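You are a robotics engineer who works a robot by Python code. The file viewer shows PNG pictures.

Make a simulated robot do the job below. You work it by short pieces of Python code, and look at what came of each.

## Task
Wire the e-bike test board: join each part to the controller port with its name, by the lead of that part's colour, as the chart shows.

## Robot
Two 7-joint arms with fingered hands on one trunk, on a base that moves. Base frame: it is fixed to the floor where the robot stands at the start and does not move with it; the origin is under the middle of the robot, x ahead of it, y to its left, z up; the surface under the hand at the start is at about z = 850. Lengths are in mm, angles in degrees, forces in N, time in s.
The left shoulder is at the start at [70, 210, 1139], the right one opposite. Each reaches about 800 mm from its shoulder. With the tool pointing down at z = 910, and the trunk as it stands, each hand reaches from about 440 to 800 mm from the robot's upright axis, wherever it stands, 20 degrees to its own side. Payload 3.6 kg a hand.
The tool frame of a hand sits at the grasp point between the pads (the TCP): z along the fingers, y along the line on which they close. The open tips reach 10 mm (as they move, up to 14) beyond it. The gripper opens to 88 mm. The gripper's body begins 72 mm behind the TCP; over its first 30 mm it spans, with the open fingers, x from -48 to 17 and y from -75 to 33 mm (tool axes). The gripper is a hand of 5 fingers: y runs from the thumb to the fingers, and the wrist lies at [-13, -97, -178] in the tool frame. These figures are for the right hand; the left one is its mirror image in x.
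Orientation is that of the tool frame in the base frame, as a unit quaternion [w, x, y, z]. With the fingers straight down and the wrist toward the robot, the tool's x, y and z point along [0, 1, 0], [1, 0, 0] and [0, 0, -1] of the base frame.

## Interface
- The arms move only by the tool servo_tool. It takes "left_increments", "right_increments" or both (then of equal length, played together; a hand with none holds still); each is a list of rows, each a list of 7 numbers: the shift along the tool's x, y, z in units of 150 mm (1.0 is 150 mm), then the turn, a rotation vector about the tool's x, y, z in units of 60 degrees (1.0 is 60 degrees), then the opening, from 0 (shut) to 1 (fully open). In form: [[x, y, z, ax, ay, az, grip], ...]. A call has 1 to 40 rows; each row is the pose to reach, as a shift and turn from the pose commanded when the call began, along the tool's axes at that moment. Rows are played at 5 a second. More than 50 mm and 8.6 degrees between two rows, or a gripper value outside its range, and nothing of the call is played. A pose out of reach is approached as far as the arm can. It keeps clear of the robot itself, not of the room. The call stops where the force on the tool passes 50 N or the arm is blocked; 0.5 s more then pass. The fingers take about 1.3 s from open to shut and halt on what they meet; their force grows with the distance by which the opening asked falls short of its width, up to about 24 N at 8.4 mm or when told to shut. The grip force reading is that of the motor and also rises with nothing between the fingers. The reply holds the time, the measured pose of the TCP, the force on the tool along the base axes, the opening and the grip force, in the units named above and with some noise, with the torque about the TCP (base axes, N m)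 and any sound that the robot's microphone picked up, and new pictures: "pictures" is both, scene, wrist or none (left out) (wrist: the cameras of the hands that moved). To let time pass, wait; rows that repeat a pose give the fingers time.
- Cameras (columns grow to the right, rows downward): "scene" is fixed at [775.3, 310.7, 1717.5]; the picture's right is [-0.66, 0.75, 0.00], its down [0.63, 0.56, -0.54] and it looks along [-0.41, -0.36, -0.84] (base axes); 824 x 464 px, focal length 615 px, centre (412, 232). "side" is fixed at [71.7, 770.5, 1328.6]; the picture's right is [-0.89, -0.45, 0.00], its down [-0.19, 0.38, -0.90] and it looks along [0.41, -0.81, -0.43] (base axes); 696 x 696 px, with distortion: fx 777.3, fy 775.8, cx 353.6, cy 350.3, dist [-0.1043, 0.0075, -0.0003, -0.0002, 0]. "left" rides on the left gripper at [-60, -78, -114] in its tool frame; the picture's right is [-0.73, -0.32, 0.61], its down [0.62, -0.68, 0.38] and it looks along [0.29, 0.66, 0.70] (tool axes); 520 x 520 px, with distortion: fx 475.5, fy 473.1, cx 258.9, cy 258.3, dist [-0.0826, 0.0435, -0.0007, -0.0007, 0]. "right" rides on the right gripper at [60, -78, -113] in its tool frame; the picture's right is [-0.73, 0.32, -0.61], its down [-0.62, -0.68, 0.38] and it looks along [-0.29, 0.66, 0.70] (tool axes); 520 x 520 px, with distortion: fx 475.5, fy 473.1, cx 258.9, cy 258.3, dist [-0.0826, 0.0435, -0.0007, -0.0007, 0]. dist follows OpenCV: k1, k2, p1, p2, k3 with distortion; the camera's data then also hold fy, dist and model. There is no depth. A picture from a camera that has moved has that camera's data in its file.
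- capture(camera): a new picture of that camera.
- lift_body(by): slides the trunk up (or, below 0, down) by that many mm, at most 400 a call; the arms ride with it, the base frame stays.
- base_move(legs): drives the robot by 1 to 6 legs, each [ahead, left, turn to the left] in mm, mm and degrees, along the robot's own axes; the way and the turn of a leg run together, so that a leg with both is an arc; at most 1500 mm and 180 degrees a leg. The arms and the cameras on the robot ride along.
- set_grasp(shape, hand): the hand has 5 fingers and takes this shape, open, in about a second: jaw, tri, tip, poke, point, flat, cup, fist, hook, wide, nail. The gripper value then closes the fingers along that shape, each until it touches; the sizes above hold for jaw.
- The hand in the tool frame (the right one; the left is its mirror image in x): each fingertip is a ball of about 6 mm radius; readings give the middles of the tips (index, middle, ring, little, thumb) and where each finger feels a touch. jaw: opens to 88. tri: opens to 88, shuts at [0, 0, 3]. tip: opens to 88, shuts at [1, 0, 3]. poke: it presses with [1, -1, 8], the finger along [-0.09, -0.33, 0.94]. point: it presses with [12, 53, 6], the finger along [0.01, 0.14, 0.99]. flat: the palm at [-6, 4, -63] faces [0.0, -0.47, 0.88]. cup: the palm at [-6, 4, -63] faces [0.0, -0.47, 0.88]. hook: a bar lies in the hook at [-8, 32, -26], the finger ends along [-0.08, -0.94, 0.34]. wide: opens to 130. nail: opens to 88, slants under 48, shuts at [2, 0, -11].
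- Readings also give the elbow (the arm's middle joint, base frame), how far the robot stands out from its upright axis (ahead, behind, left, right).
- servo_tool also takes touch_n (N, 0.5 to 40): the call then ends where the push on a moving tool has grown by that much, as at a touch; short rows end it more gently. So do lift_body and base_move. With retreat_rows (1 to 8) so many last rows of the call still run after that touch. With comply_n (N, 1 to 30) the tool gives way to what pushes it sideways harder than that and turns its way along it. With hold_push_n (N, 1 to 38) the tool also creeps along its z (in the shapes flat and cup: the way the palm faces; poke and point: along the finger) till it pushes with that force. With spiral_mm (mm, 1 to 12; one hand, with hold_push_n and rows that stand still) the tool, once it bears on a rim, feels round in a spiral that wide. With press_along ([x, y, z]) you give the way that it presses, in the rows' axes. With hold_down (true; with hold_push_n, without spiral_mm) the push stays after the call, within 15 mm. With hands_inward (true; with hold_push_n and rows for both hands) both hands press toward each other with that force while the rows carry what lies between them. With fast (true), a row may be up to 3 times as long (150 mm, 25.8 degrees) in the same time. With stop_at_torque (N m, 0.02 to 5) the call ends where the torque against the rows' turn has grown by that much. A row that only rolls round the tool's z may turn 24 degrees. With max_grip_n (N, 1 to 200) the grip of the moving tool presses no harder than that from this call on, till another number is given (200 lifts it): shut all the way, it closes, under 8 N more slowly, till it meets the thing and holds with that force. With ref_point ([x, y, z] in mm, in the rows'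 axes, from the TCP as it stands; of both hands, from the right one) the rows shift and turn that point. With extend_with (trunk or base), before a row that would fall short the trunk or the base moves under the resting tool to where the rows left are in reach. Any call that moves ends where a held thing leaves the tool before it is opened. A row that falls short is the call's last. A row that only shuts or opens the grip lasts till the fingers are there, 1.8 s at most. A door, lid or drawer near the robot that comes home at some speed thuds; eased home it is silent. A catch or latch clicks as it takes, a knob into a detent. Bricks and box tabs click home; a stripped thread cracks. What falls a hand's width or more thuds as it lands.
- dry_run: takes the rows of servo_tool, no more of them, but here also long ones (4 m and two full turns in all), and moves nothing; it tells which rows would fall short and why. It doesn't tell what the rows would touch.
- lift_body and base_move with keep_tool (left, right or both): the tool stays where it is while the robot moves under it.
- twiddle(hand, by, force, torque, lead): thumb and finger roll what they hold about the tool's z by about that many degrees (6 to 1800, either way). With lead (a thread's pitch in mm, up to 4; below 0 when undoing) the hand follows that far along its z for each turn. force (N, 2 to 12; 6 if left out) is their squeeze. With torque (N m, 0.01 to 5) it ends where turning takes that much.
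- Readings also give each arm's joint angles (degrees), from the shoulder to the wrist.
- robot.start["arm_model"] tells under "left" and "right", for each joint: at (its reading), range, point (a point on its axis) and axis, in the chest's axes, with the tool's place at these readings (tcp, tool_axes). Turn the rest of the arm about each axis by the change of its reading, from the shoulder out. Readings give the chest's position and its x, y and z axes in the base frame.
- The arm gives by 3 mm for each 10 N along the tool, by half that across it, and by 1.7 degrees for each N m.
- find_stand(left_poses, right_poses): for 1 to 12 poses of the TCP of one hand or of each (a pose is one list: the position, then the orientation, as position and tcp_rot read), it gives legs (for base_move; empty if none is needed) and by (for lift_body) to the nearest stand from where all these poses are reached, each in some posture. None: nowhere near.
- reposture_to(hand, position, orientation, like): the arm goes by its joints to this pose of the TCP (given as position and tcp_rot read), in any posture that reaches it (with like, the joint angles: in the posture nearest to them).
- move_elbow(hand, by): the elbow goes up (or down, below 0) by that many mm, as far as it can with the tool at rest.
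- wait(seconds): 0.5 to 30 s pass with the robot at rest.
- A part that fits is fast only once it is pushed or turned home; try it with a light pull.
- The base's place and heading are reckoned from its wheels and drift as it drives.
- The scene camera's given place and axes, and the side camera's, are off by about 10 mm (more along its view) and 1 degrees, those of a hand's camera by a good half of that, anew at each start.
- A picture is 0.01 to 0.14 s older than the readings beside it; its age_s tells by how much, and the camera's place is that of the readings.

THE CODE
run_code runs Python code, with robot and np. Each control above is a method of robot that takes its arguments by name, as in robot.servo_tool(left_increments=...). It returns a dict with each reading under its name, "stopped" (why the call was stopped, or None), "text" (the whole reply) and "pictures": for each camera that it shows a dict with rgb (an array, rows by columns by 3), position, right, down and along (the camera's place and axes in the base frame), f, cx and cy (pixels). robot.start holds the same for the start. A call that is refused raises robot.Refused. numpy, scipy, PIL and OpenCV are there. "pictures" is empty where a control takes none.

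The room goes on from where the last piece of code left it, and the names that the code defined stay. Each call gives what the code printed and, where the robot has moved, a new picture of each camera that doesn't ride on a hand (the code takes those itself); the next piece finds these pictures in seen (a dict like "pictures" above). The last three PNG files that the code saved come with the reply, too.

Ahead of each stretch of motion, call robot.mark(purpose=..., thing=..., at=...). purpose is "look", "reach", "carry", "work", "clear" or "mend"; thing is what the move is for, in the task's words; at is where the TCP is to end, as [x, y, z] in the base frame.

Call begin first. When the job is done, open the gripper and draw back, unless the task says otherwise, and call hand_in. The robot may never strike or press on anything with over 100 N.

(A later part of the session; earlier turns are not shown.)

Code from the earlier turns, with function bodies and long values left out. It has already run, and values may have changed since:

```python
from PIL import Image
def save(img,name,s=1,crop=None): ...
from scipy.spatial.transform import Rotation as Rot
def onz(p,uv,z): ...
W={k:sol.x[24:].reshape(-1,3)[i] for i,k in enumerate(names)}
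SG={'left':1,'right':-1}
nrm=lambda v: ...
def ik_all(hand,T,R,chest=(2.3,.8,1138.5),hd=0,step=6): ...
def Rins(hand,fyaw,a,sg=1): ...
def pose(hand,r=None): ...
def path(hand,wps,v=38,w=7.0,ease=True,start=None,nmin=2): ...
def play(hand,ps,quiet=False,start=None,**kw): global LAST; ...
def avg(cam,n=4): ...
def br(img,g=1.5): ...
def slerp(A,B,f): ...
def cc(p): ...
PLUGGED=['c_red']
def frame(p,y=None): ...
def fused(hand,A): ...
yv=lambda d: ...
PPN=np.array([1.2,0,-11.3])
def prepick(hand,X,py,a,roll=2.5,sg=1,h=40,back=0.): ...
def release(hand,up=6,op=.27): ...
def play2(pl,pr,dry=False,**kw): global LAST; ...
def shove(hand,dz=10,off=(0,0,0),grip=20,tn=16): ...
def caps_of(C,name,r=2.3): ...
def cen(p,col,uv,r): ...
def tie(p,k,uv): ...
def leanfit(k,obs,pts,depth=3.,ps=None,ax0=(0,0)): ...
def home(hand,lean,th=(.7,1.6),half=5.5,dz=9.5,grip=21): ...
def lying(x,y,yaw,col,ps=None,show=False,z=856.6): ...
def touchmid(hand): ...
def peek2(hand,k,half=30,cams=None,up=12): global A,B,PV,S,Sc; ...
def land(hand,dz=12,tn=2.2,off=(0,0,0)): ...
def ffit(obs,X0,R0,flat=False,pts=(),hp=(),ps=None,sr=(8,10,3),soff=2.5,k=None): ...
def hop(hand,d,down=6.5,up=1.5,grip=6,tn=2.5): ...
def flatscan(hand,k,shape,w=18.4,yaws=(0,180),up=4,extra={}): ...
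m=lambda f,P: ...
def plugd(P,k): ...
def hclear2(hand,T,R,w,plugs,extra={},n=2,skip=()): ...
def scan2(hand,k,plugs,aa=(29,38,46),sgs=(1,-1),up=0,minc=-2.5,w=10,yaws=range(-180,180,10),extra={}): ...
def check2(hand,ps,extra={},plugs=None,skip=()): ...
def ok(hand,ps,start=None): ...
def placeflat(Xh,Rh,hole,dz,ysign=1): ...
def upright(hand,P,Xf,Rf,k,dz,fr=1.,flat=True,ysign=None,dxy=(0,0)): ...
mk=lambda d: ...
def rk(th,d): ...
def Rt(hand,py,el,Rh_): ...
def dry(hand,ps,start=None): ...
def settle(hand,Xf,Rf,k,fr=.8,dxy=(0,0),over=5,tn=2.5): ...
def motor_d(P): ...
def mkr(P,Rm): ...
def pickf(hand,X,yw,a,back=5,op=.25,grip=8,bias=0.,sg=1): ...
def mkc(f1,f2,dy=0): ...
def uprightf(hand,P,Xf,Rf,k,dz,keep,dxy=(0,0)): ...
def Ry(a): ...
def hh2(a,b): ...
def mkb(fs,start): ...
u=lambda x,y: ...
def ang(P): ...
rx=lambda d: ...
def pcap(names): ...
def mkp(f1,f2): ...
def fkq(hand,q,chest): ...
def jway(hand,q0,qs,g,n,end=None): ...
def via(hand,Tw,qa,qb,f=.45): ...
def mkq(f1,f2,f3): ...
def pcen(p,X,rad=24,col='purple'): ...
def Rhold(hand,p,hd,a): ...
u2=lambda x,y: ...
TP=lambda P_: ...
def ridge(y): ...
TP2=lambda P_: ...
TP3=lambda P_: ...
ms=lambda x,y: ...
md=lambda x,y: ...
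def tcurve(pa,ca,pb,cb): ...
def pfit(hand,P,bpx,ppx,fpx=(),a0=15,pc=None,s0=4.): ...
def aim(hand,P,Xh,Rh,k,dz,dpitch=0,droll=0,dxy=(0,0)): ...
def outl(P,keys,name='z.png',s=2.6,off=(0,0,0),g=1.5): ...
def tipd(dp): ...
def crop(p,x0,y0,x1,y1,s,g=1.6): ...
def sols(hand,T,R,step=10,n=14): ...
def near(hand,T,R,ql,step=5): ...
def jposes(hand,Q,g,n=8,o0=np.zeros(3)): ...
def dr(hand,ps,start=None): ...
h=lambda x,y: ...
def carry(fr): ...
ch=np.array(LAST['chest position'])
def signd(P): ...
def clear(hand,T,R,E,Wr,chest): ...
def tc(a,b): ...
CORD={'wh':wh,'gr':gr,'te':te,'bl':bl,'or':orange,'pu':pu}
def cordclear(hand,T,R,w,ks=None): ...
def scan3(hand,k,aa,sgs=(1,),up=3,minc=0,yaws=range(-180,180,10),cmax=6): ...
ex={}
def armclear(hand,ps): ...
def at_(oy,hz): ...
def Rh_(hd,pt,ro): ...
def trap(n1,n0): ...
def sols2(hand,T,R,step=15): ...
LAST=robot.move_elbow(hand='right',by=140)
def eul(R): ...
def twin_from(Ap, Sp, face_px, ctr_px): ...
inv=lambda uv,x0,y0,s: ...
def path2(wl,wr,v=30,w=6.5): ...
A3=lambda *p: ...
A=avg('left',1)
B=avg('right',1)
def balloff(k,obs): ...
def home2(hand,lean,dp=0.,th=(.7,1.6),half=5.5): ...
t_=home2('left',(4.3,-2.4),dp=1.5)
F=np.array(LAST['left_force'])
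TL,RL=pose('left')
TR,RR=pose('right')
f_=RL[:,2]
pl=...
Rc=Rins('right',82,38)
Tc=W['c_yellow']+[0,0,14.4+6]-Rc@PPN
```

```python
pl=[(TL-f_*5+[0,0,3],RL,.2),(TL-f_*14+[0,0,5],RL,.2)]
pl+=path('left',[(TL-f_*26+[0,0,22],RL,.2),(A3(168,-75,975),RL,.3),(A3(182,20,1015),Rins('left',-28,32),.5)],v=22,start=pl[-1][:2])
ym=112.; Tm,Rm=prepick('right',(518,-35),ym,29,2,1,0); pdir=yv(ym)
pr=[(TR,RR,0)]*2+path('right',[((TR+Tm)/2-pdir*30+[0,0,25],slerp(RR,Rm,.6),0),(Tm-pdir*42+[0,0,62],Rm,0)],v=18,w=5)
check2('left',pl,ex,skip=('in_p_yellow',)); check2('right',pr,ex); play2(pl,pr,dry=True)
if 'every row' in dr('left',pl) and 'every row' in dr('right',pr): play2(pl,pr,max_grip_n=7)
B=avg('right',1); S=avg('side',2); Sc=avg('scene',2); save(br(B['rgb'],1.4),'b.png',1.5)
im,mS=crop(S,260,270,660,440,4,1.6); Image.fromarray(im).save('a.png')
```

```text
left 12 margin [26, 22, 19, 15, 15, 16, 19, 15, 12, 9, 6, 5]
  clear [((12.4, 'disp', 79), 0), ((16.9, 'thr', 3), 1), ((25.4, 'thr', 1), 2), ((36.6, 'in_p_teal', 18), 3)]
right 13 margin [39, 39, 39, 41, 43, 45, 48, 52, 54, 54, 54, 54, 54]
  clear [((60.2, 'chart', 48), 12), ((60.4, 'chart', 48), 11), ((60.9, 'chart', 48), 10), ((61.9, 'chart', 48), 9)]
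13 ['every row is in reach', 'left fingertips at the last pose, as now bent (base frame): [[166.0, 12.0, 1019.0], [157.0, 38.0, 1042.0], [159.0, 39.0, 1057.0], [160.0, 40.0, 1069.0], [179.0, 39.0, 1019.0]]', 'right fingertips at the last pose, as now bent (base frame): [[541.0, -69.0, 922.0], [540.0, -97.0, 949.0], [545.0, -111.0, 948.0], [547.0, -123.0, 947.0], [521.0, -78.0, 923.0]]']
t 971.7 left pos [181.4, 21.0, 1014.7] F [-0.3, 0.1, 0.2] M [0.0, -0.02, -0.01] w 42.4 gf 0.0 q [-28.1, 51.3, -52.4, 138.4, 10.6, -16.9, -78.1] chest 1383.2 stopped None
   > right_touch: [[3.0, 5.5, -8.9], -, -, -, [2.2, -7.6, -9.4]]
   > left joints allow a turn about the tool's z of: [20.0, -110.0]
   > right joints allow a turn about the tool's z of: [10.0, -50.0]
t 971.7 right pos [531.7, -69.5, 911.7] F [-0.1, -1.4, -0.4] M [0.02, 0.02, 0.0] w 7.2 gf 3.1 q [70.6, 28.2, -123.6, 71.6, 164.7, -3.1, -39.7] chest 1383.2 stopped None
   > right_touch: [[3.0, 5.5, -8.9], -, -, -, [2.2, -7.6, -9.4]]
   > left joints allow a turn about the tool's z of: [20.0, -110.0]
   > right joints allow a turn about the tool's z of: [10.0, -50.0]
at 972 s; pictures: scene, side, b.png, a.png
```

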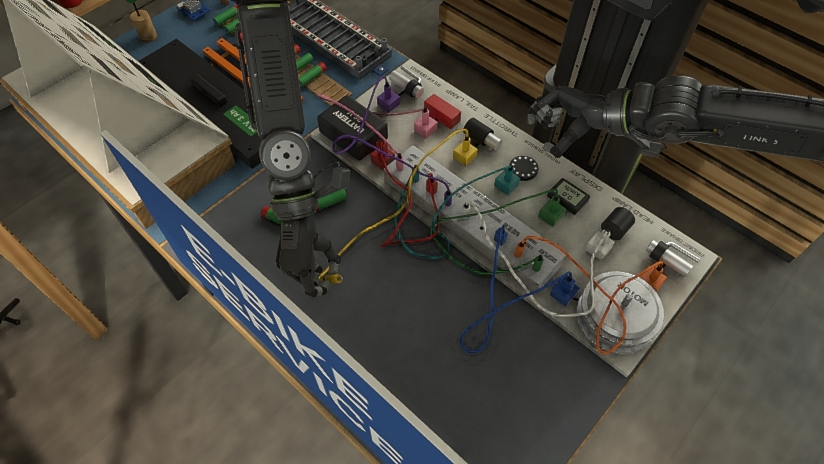

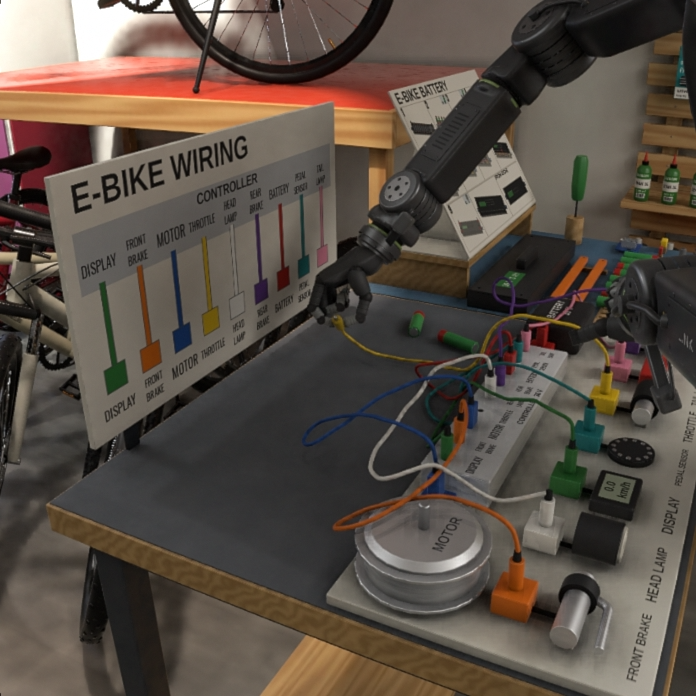

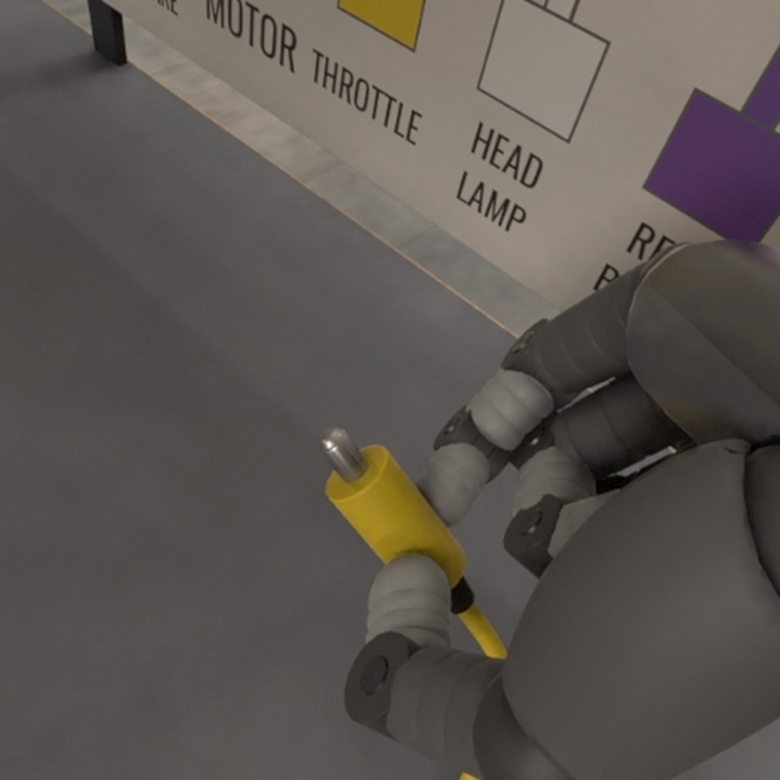

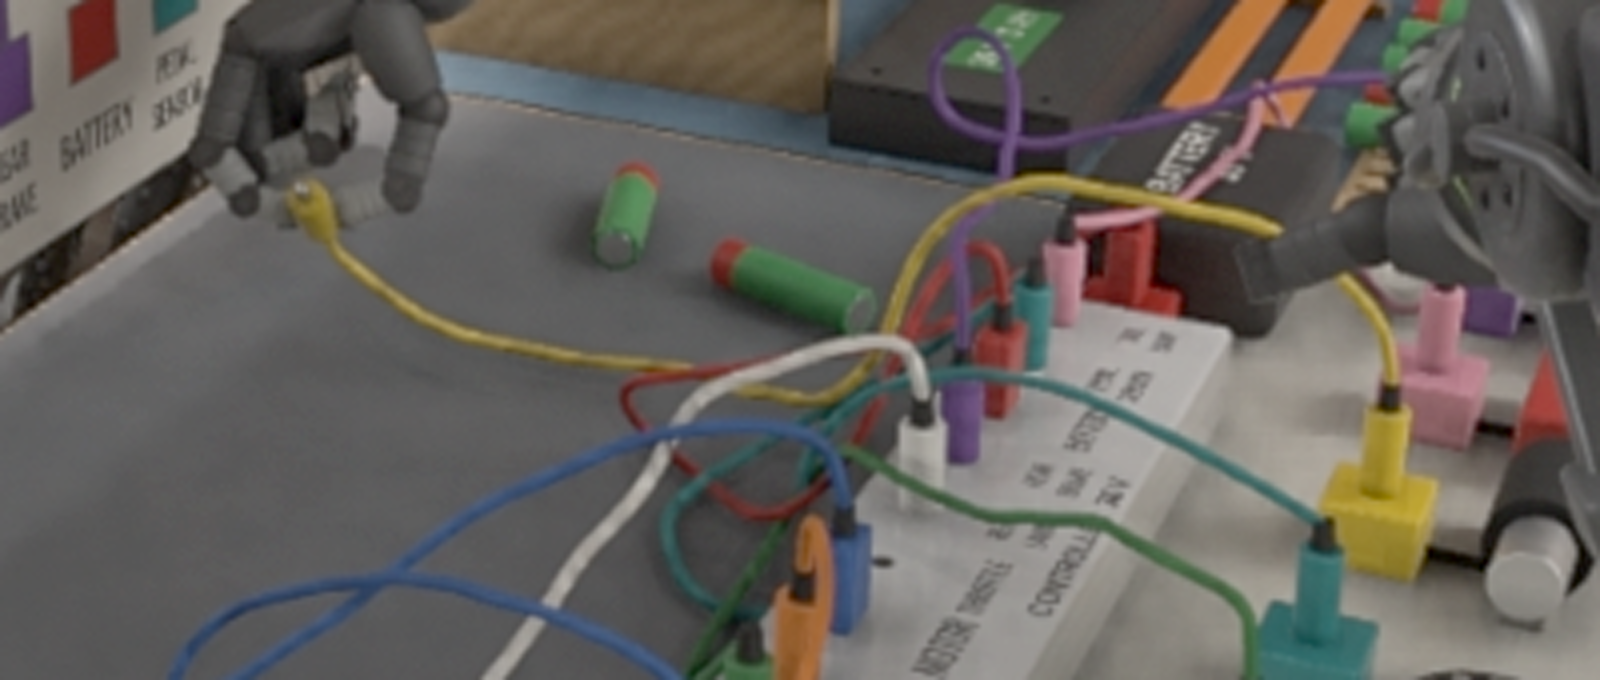

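```python
TR,RR=pose('right')
for yaw in (104,112,120,128):
    Tm,Rm=prepick('right',(516,-33),yaw,29,2,1,0); pdir=yv(yaw); print(yaw)
    out=[(q.round().astype(int).tolist()) for m_,q,E,Wr in ik_all('right',Tm,Rm,ch,0,8) if m_>0 and -135<q[2]<-85 and q[0]<100]; print('  ',sorted(out,key=lambda q:(q[5]>0,q[2])))
    p1=path('right',[(Tm-pdir*22+[0,0,24],Rm,0),(Tm-pdir*6+[0,0,7],Rm,0),(Tm+[0,0,-4],Rm,0)],v=12,w=3); print('  ',dr('right',p1)[:150])
```

```text
104
   [[62, 19, -124, 62, -36, -7, 166], [58, 21, -116, 62, -5, -5, 129], [54, 22, -108, 62, 29, -6, 88], [50, 23, -99, 62, 47, -9, 63], [45, 23, -90, 62, 55, -12, 48], [65, 16, -132, 62, 130, 10, 8], [62, 19, -124, 62, 144, 7, -14], [54, 22, -108, 62, -151, 6, -92], [50, 23, -99, 62, -133, 9, -117], [45, 23, -90, 62, -125, 12, -132]]
   every row is in reach
112
   [[64, 16, -131, 57, -116, -8, -112], [61, 18, -123, 57, -148, -5, -87], [57, 20, -114, 57, 154, -4, -36], [54, 21, -106, 57, 119, -7, -8], [50, 22, -98, 57, 103, -11, 1], [46, 22, -89, 57, 94, -15, 3], [64, 16, -131, 57, 64, 8, 68], [61, 18, -123, 57, 32, 5, 93], [57, 20, -114, 57, -26, 4, 144]]
   every row is in reach
120
   [[63, 14, -129, 51, -158, -15, -77], [57, 18, -113, 51, 160, -14, -48], [54, 19, -105, 51, 141, -16, -37], [50, 20, -97, 51, 126, -19, -28], [47, 20, -88, 51, 114, -22, -23], [63, 14, -129, 51, 22, 15, 103], [60, 16, -121, 51, 1, 14, 117], [57, 18, -113, 51, -20, 14, 132], [54, 19, -105, 51, -39, 16, 143], [50, 20, -97, 51, -54, 19, 152], [47, 20, -88, 51, -66, 22, 157]]
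   every row is in reach
128
   [[57, 15, -112, 43, 160, -25, -55], [54, 16, -104, 43, 147, -26, -48], [51, 16, -96, 43, 135, -28, -43], [48, 16, -87, 43, 124, -31, -39], [62, 12, -128, 43, 8, 24, 111], [59, 14, -120, 43, -6, 24, 118], [57, 15, -112, 43, -20, 25, 125], [54, 16, -104, 43, -33, 26, 132], [51, 16, -96, 43, -45, 28, 137], [48, 16, -87, 43, -56, 31, 141]]
   every row is in reach
at 972 s; pictures: scene, side
```

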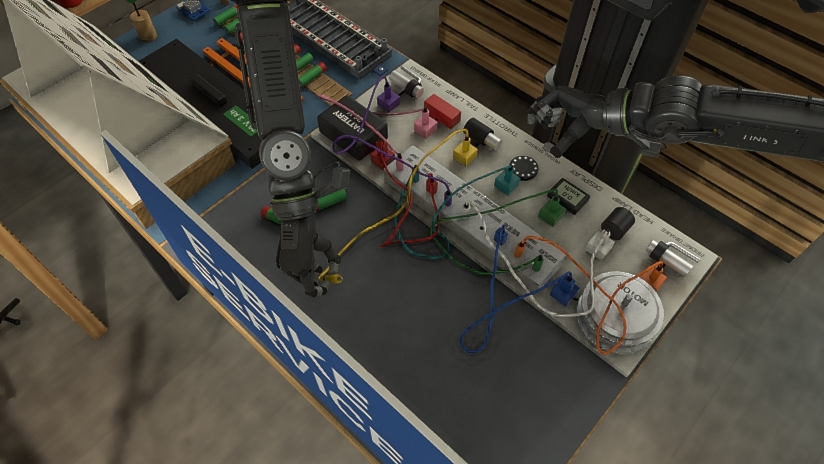

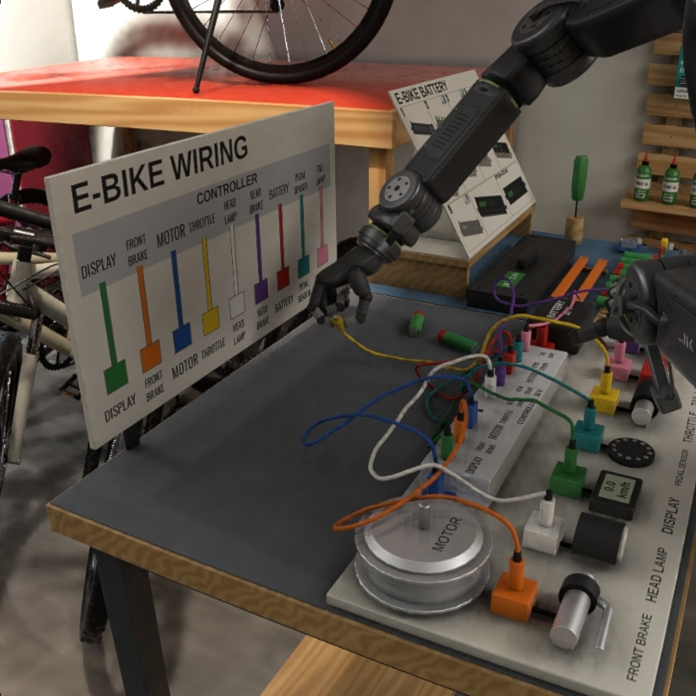

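```python
ym=104.; Tm,Rm=prepick('right',(520,-30),ym,29,2,1,0); pdir=yv(ym)
robot.mark(purpose='mend',thing='yellow lead: lay the turned plug flat on the mat to renew the pinch',at=Tm.round().tolist())
p1=path('right',[(Tm-pdir*22+[0,0,26],Rm,0),(Tm-pdir*7+[0,0,9],Rm,0),(Tm+[0,0,1],Rm,0)],v=9,w=3)
if ok('right',p1): play('right',p1,max_grip_n=5)
B=avg('right',2); save(br(B['rgb'],1.4),'b.png',2); S=avg('side',2)
im,mS=crop(S,270,300,470,420,6,1.6); Image.fromarray(im).save('a.png')
```

```text
every row is in reach
t 974.5 right pos [518.0, -25.7, 851.6] F [-0.6, -0.5, 0.2] M [0.02, 0.0, 0.0] w 7.3 gf 2.5 q [61.6, 18.7, -123.3, 62.5, 149.5, 6.2, -19.2] chest 1383.2 stopped None
   > right_touch: [[0.4, 3.8, -6.7], -, -, -, [0.5, -8.4, -6.9]]
   > right joints allow a turn about the tool's z of: [10.0, 0.0]
at 975 s; pictures: scene, side, b.png, a.png
```

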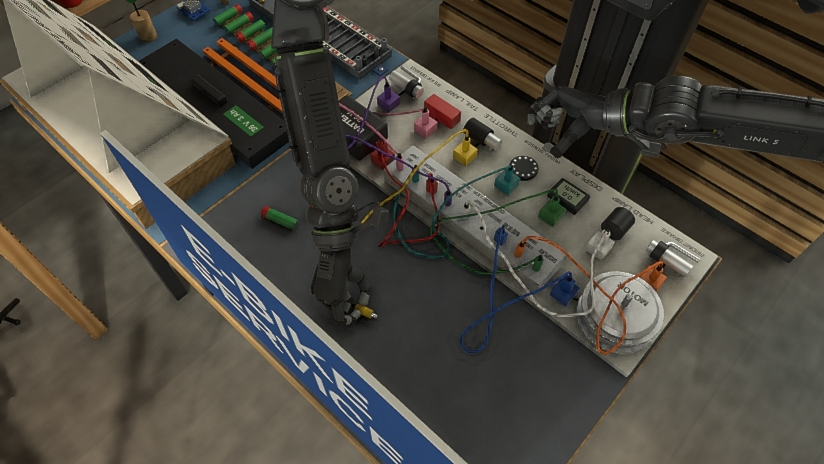

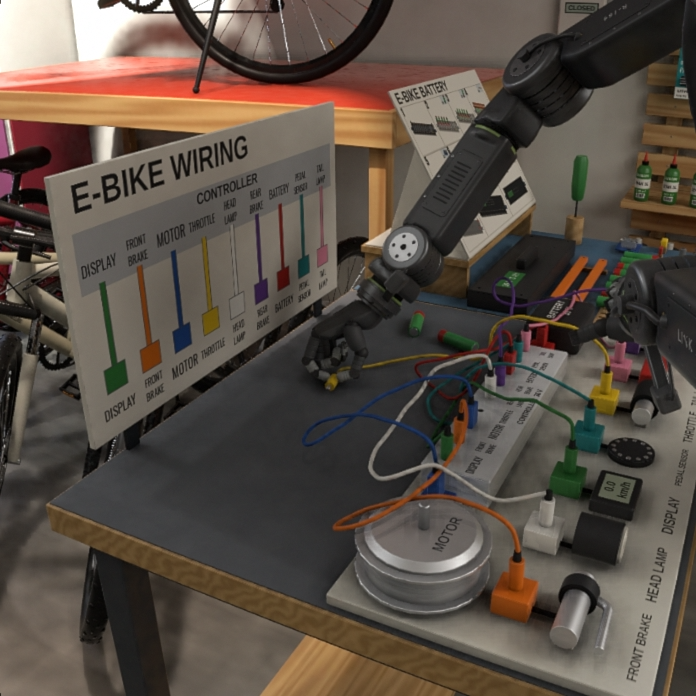

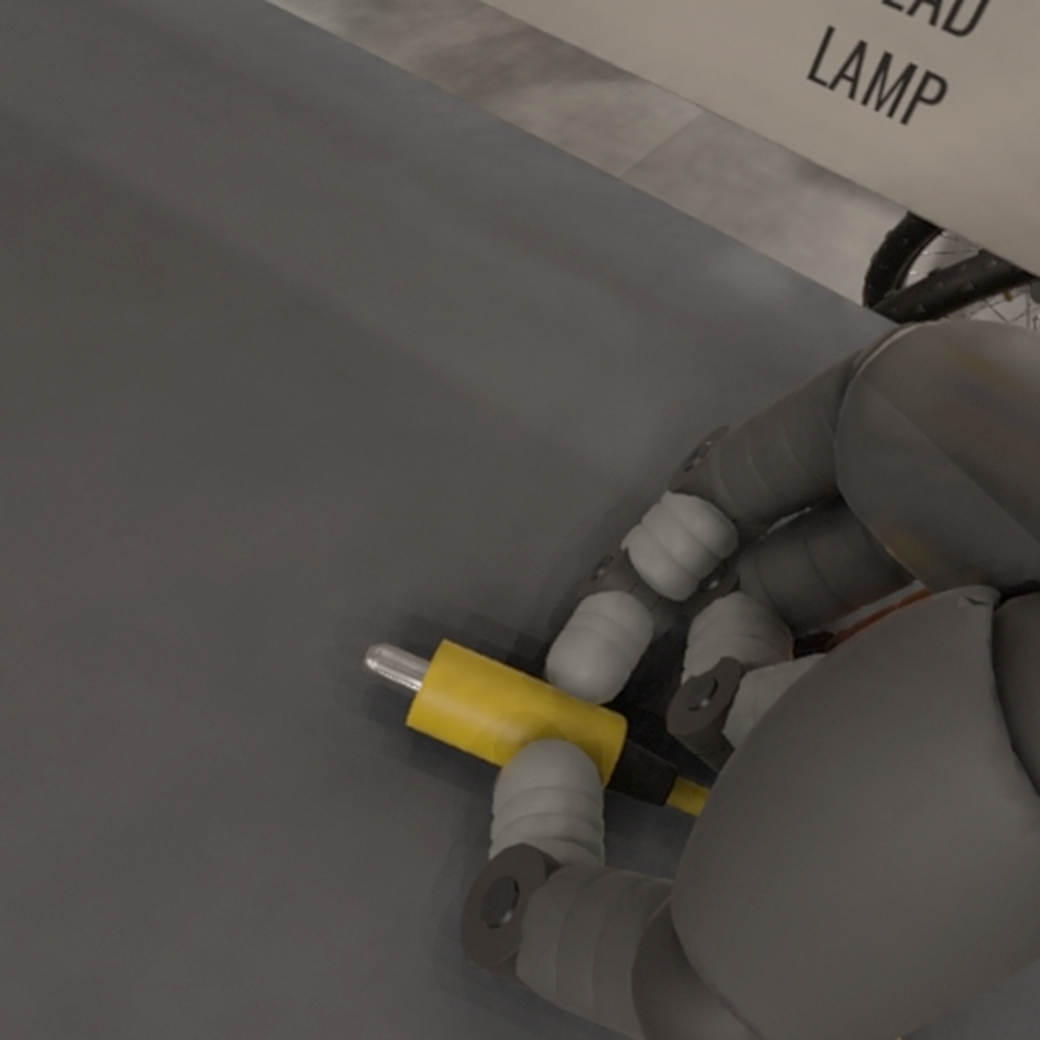

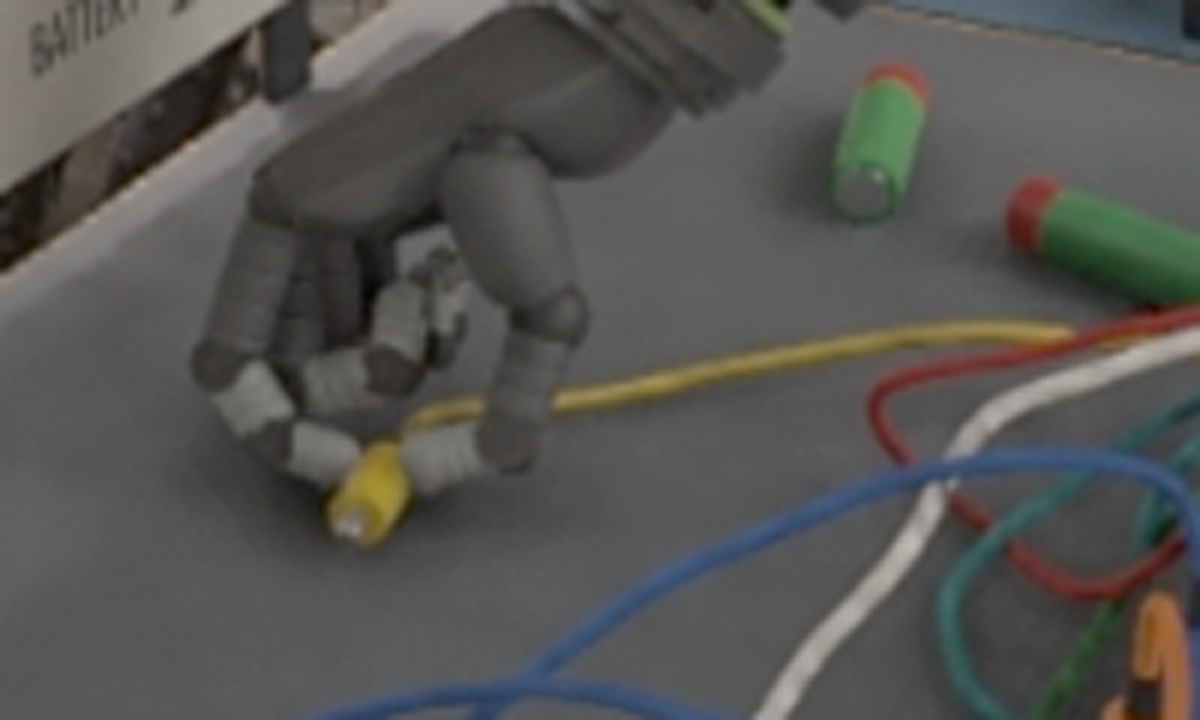

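```python
q=cc(B); T,R=fused('right',B)
tip=onz(q,h(365,655),856.5); face=onz(q,h(426,684),856.5); boot=onz(q,h(670,792),856.5)
dirp=nrm(tip-boot); yw=np.degrees(np.arctan2(dirp[1],dirp[0])); Xc=face-14.3*dirp
Pp=T+R@np.mean(np.array(LAST['right_fingertips'])[[0,4]],0)
print(tip,face,boot,yw,'centre',Xc,'pinch',Pp,'behind',(Xc-Pp)@dirp,np.linalg.norm(tip-boot))
```

```text
[510.56   1.89 856.5 ] [512.39  -7.78 856.5 ] [520.22 -44.46 856.5 ] 101.76819850408738 centre [515.31 -21.78 856.5 ] pinch [517.38 -28.35 862.1 ] behind 6.860275307187152 47.34904931751223
at 975 s; pictures: none, as the robot has not moved
```

```python
T0,R0=pose('right'); sh=dirp*.5+R0[:,1]*[1,1,0]*-1.2
play('right',[(T0,R0,.2),(T0+sh+[0,0,-2],R0,.23),(T0+sh+[0,0,-3.5],R0,.23)])
T0,R0=pose('right')
play('right',[(T0,R0,.23)]*4,hold_push_n=3.5,press_along=list(R0.T@[0,0,-1]))
T0,R0=pose('right')
play('right',[(T0,R0,0)]*2,hold_push_n=3.5,press_along=list(R0.T@[0,0,-1]),max_grip_n=6)
if 6<LAST['right_gripper_width']<11.5:
    robot.mark(purpose='carry',thing='yellow lead, last plug, to the controller throttle port',at=Tc.round().tolist())
    T,R=pose('right'); play('right',[(T+[0,0,4],R,0),(T+[-1,0,11],R,0),(T+[-2,0,20],R,0),(T+[-4,0,28],R,0)],max_grip_n=7)
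B=avg('right',2); save(br(B['rgb'],1.4),'b.png',2); S=avg('side',4); Sc=avg('scene',4)
```

```text
t 976.1 right pos [517.0, -26.9, 849.2] F [0.4, 1.0, 0.0] M [-0.01, -0.03, 0.0] w 20.2 gf 0.1 q [60.7, 18.7, -122.4, 61.8, 148.8, 5.8, -19.4] chest 1383.2 stopped None
   > right joints allow a turn about the tool's z of: [10.0, 0.0]
t 977.1 right pos [517.7, -25.6, 846.9] F [1.1, -0.1, 2.9] M [0.03, -0.05, -0.05] w 20.6 gf 0.3 q [60.0, 18.7, -121.5, 61.0, 148.1, 5.5, -19.6] chest 1383.3 stopped None
   > left_mean force: [0.1, -0.13, -0.22]
   > right_mean force: [0.23, 0.01, 1.61]
   > right_touch: [[-2.0, 18.7, -5.9], [-9.9, 4.2, -19.9], -, -, -]
   > right joints allow a turn about the tool's z of: [10.0, -40.0]
t 978.8 right pos [516.6, -26.2, 846.4] F [-0.1, 0.1, 2.8] M [0.02, -0.03, -0.02] w 10.3 gf 5.6 q [59.7, 18.6, -121.2, 60.7, 147.9, 5.2, -19.6] chest 1381.9 stopped None
   > left_mean force: [0.04, 0.16, -0.05]
   > right_mean force: [0.41, 0.18, 2.35]
   > right_touch: [[0.2, 8.3, -8.7], -, -, -, [3.3, -8.6, -12.7]]
   > right joints allow a turn about the tool's z of: [10.0, -40.0]
t 980.1 right pos [512.6, -25.7, 872.2] F [-0.1, 0.4, 0.1] M [-0.02, 0.03, -0.02] w 8.5 gf 3.4 q [67.3, 19.9, -129.0, 70.0, 153.1, 10.2, -17.9] chest 1383.0 stopped None
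   > right_touch: [[1.7, 5.0, -10.3], -, -, -, [3.0, -7.2, -12.0]]
   > right joints allow a turn about the tool's z of: [10.0, -10.0]
at 980 s; pictures: scene, side, b.png
```

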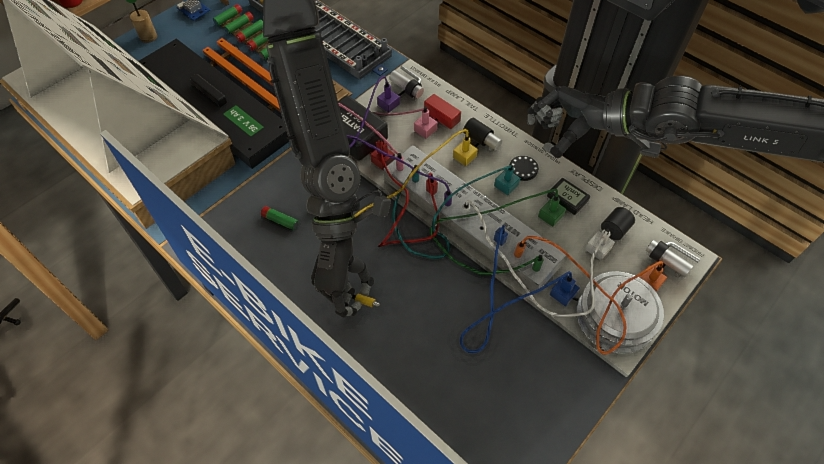

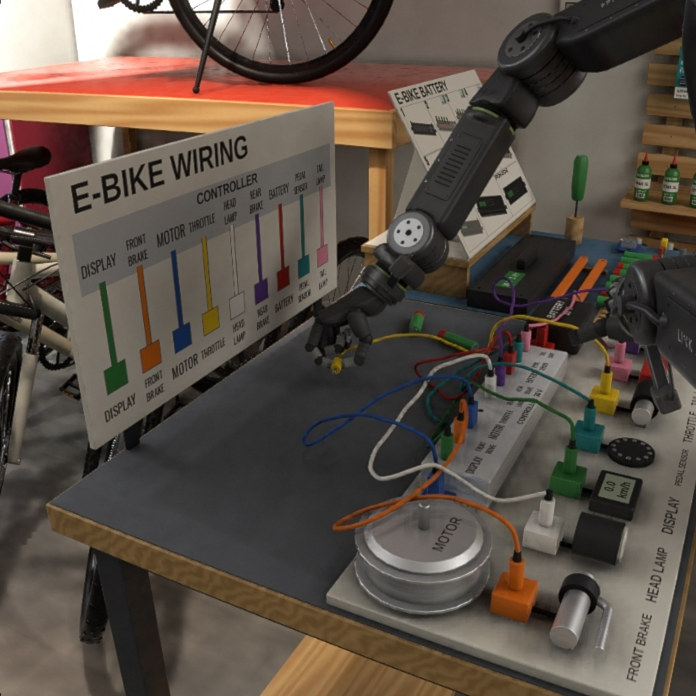

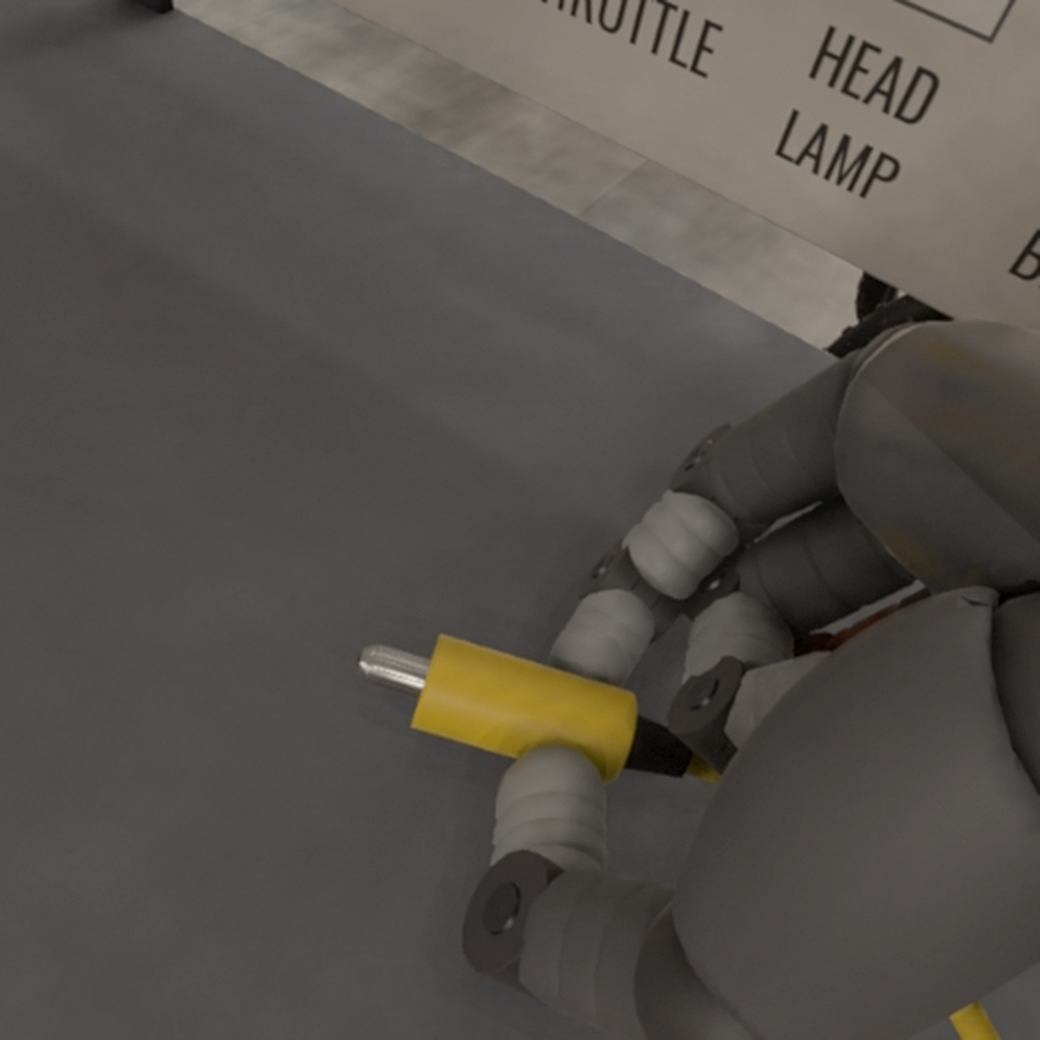

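```python
bpx=[h(*p) for p in [(442,634),(490,647),(545,662),(605,683),(630,691),(414,727),(460,741),(510,757),(608,781)]]
ppx=[h(*p) for p in [(380,645),(425,658),(375,681),(415,693),(360,660)]]
Xh,Rh=pfit('right',B,bpx,ppx,a0=29,s0=7); print(Xh,Rh[:,2])
im,mSc=crop(Sc,370,110,550,290,7,1.8); Image.fromarray(im).save('a.png')
im,mS=crop(S,350,280,620,440,6,1.6); Image.fromarray(im).save('b.png')
```

```text
pfit a,tilt,s,dy,dz,scale [ 22.  -10.2   5.8  -0.8   0.3  -0.1] rms 1.2 axis w [-0.41  0.9   0.13]
[ 7.9  -3.61 -8.7 ] [ 0.91 -0.18  0.37]
at 980 s; pictures: a.png, b.png
```

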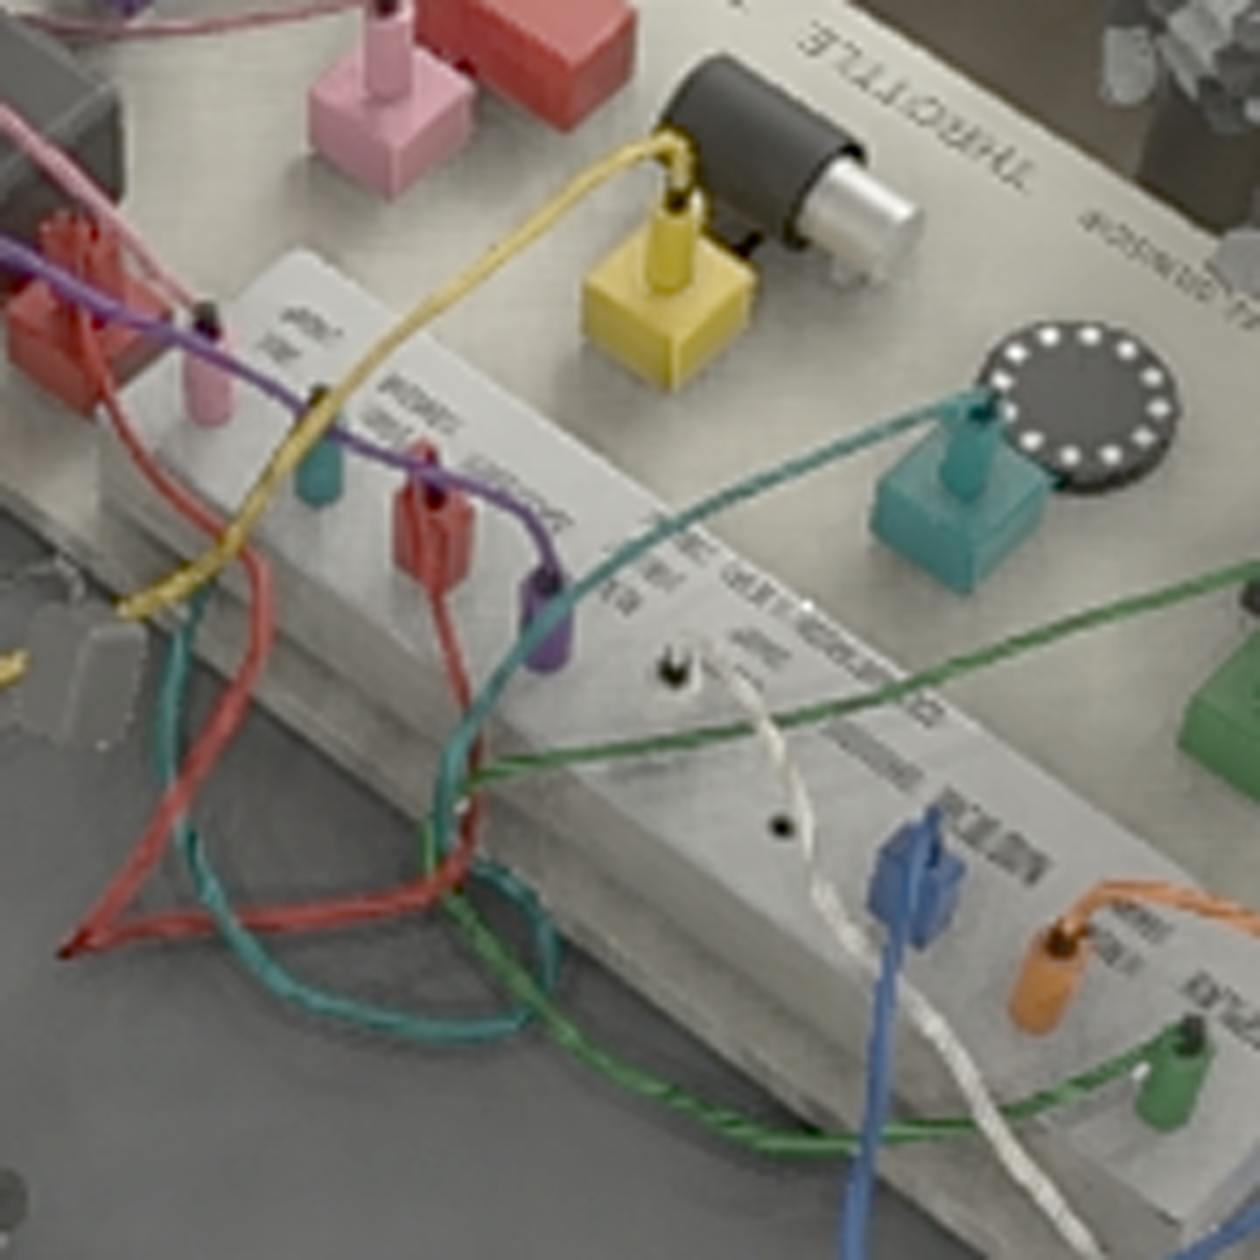

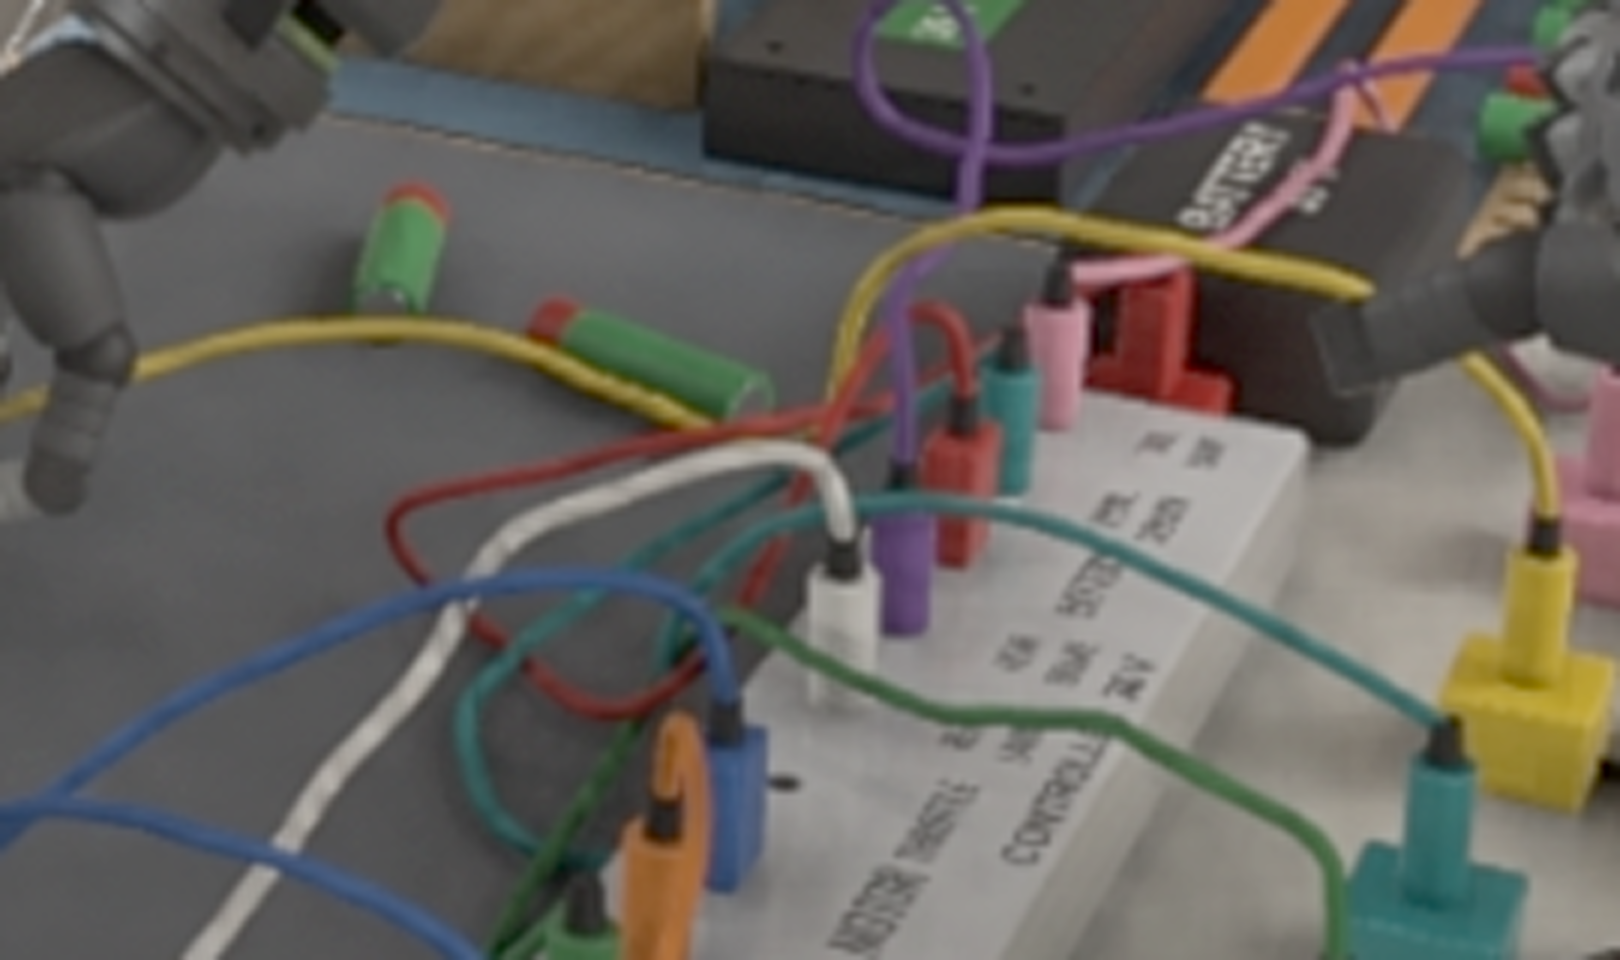

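```python
pu2=tc([(550,560),(525,515),(460,482),(400,460),(310,415),(220,360),(120,315),(10,255)],[(905,465),(900,350),(905,290),(945,250),(968,190),(978,100),(970,20)])
ye=tc([(670,140),(580,190),(480,265),(380,345),(310,425),(260,500),(215,565),(160,600)],[(1540,470),(1480,370),(1370,290),(1200,250),(1040,218),(950,228),(880,275),(845,340),(825,415),(780,440),(700,425)])
print(pu2.round(),ye.round(),sep='\n')
CORD['pu']=np.r_[[[294.4,-44.2,935]],pu2[:,:3],[[345,-225,975],[355,-240,950]]]
CORD['ye']=np.r_[[[177,-103,925]],ye[:,:3]]
ex={}
for k,C in CORD.items(): ex.update(caps_of(np.array(C,float),k+'_'))
pp_=np.array([2.3,-1.8,-11.3])
for pt in (30,34,38,42):
    for hd in (70,75,80,85,90):
        R=Rins('right',hd,pt); out=[]
        for dz in (0,-5):
            T=W['c_yellow']+[0,0,14.4+6.5+dz]-R@pp_; out.append(hclear2('right',T,R,10,PLUGGED,{},1)[0])
        print(pt,hd,out,{k_:v for k_,v in cordclear('right',T,R,10).items() if v[0]<4})
```

```text
[[ 296.  -44.  934.    0.]
 [ 300.  -49.  950.    0.]
 [ 305.  -65.  954.    0.]
 [ 309.  -79.  952.    0.]
 [ 311. -105.  949.    0.]
 [ 313. -131.  949.    0.]
 [ 318. -158.  948.    0.]
 [ 325. -187.  952.    0.]]
[[ 194.  -96.  954.    1.]
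 [ 229.  -95.  966.    0.]
 [ 263.  -96.  967.    0.]
 [ 294.  -99.  964.    0.]
 [ 315. -101.  952.    0.]
 [ 327. -106.  932.    0.]
 [ 334. -114.  906.    0.]
 [ 345. -122.  895.    0.]]
30 70 [(6.7, 'in_c_purple', 62), (1.8, 'in_c_purple', 62)] {'wh': (1, 47), 'gr': (-6, 6), 'te': (-3, 61), 'pu': (-17, 68), 'r1': (-11, 75), 'r2': (-11, 68), 't1': (-6, 75), 'ye': (-9, 69)}
30 75 [(6.2, 'in_c_purple', 62), (1.2, 'in_c_purple', 62)] {'wh': (0, 47), 'gr': (-5, 6), 'te': (-3, 61), 'pu': (-14, 63), 'r1': (-6, 74), 'r2': (-7, 68), 't1': (-4, 75), 'ye': (-4, 73)}
30 80 [(5.3, 'in_c_purple', 61), (1.3, 'in_c_purple', 62)] {'wh': (-2, 47), 'gr': (-5, 5), 'te': (-2, 61), 'pu': (-14, 62), 'r1': (-4, 74), 'r2': (-1, 68), 't1': (1, 75)}
30 85 [(3.9, 'in_c_purple', 61), (-0.3, 'in_c_purple', 61)] {'wh': (-3, 47), 'gr': (-5, 5), 'te': (-2, 61), 'pu': (-11, 62), 'r1': (-1, 74)}
30 90 [(3.7, 'in_c_purple', 61), (-0.5, 'in_c_purple', 61)] {'wh': (-4, 47), 'gr': (-4, 5), 'te': (-1, 60), 'pu': (-5, 62), 'r1': (1, 74)}
34 70 [(9.8, 'in_c_white', 19), (6.4, 'in_c_purple', 62)] {'wh': (1, 47), 'gr': (-6, 6), 'te': (2, 61), 'pu': (-10, 68), 'r1': (-5, 75), 'r2': (-4, 68), 't1': (-1, 75), 'ye': (-9, 73)}
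34 75 [(9.7, 'in_c_white', 35), (6.1, 'in_c_purple', 62)] {'wh': (0, 47), 'gr': (-5, 6), 'te': (2, 61), 'pu': (-8, 63), 'r1': (-3, 75), 'r2': (0, 68), 't1': (3, 75), 'ye': (-1, 74)}
34 80 [(9.4, 'in_c_white', 35), (5.8, 'in_c_purple', 61)] {'wh': (-1, 47), 'gr': (-6, 5), 'te': (2, 61), 'pu': (-9, 62), 'r1': (3, 75)}
34 85 [(8.0, 'in_c_white', 60), (4.4, 'in_c_purple', 61)] {'wh': (-2, 47), 'gr': (-5, 5), 'te': (3, 60), 'pu': (-7, 62)}
34 90 [(6.1, 'in_c_white', 60), (3.0, 'in_c_white', 60)] {'wh': (-3, 47), 'gr': (-5, 5), 'te': (2, 60), 'pu': (-2, 62)}
38 70 [(10.6, 'in_c_white', 19), (8.9, 'ctl', 0)] {'wh': (1, 47), 'gr': (-7, 6), 'pu': (-4, 68), 'r2': (3, 68), 'ye': (-5, 73)}
38 75 [(11.7, 'in_c_white', 35), (8.9, 'ctl', 0)] {'wh': (0, 47), 'gr': (-6, 6), 'pu': (-3, 62), 'ye': (3, 74)}
38 80 [(11.5, 'in_c_white', 35), (8.4, 'in_c_white', 60)] {'wh': (-1, 47), 'gr': (-6, 5), 'pu': (-3, 62)}
38 85 [(9.4, 'in_c_white', 60), (6.0, 'in_c_white', 60)] {'wh': (-1, 47), 'gr': (-6, 5), 'pu': (-2, 62)}
38 90 [(7.6, 'in_c_white', 60), (3.9, 'in_c_white', 60)] {'wh': (-2, 47), 'gr': (-5, 5), 'pu': (2, 62)}
42 70 [(11.6, 'in_c_white', 19), (8.8, 'ctl', 0)] {'wh': (2, 47), 'gr': (-8, 6), 'pu': (2, 68), 'ye': (-2, 74)}
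42 75 [(13.7, 'in_c_white', 35), (8.8, 'ctl', 0)] {'wh': (1, 47), 'gr': (-6, 6), 'pu': (3, 62)}
42 80 [(13.0, 'in_c_white', 60), (8.8, 'ctl', 0)] {'wh': (0, 47), 'gr': (-6, 5), 'pu': (2, 62)}
42 85 [(11.1, 'in_c_white', 60), (7.3, 'in_c_white', 60)] {'wh': (0, 47), 'gr': (-6, 5)}
42 90 [(9.5, 'in_c_white', 60), (5.3, 'in_c_white', 60)] {'wh': (-1, 47), 'gr': (-5, 5)}
at 980 s; pictures: none, as the robot has not moved
```

```python
T,R=pose('right'); Rc=Rins('right',80,36)
Xh,Rh=np.array([7.5,-2.6,-8.]),frame(nrm([.88,-.09,.46]),np.array([0,1.,0]))
tipT=lambda Rr,d:W['c_yellow']+d-Rr@(Xh+24*Rh[:,2])
Th=tipT(Rc,[-20,2,78]); print(Th)
probe=[(Th+[20,0,-70],Rc,0),(Th+[20,0,-70],Rh_(80,36,-100),0),(Th+[20,0,-70],Rh_(80,36,-112),0),(Th+[20,0,-70],Rh_(80,36,-125),0)]
cands={}
for name,Rv in [('slerp',slerp(R,Rc,.5)),('a',Rh_(40,35,-30)),('b',Rh_(45,25,-30)),('c',Rh_(55,40,-30)),('d',Rh_(35,25,-40))]:
    ps=path('right',[(A3(502,-18,935),slerp(R,Rv,.3),0),(A3(450,5,1005),Rv,0),(A3(355,28,1030),slerp(Rv,Rc,.75),0),(Th+[12,0,22],Rc,0),(Th,Rc,0)],v=24,w=6.5)
    cands[name]=ps; print(name,eul(Rv),len(ps),dr('right',(ps+probe)[:40])[:150])
print(eul(R))
```

```text
[272.25  45.15 999.51]
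slerp [ 71.  55. -17.] 28 right hand would fall short: row 31, 32 (row 31: joint 6, 7 at its end (1 is at the shoulder); short by 2.0 mm and 44.0 degrees; another posture of th
a [ 40.  35. -30.] 29 right hand would fall short: row 32, 33 (row 32: joint 6, 7 at its end (1 is at the shoulder); short by 3.0 mm and 44.0 degrees; another posture of th
b [ 45.  25. -30.] 30 right hand would fall short: row 33, 34 (row 33: joint 6, 7 at its end (1 is at the shoulder); short by 2.0 mm and 44.0 degrees; another posture of th
c [ 55.  40. -30.] 29 right hand would fall short: row 32, 33 (row 32: joint 6, 7 at its end (1 is at the shoulder); short by 3.0 mm and 44.0 degrees; another posture of th
d [ 35.  25. -40.] 30 right hand would fall short: row 33, 34 (row 33: joint 6, 7 at its end (1 is at the shoulder); short by 2.0 mm and 44.0 degrees; another posture of th
[108.  61.  94.]
at 980 s; pictures: scene, side
```

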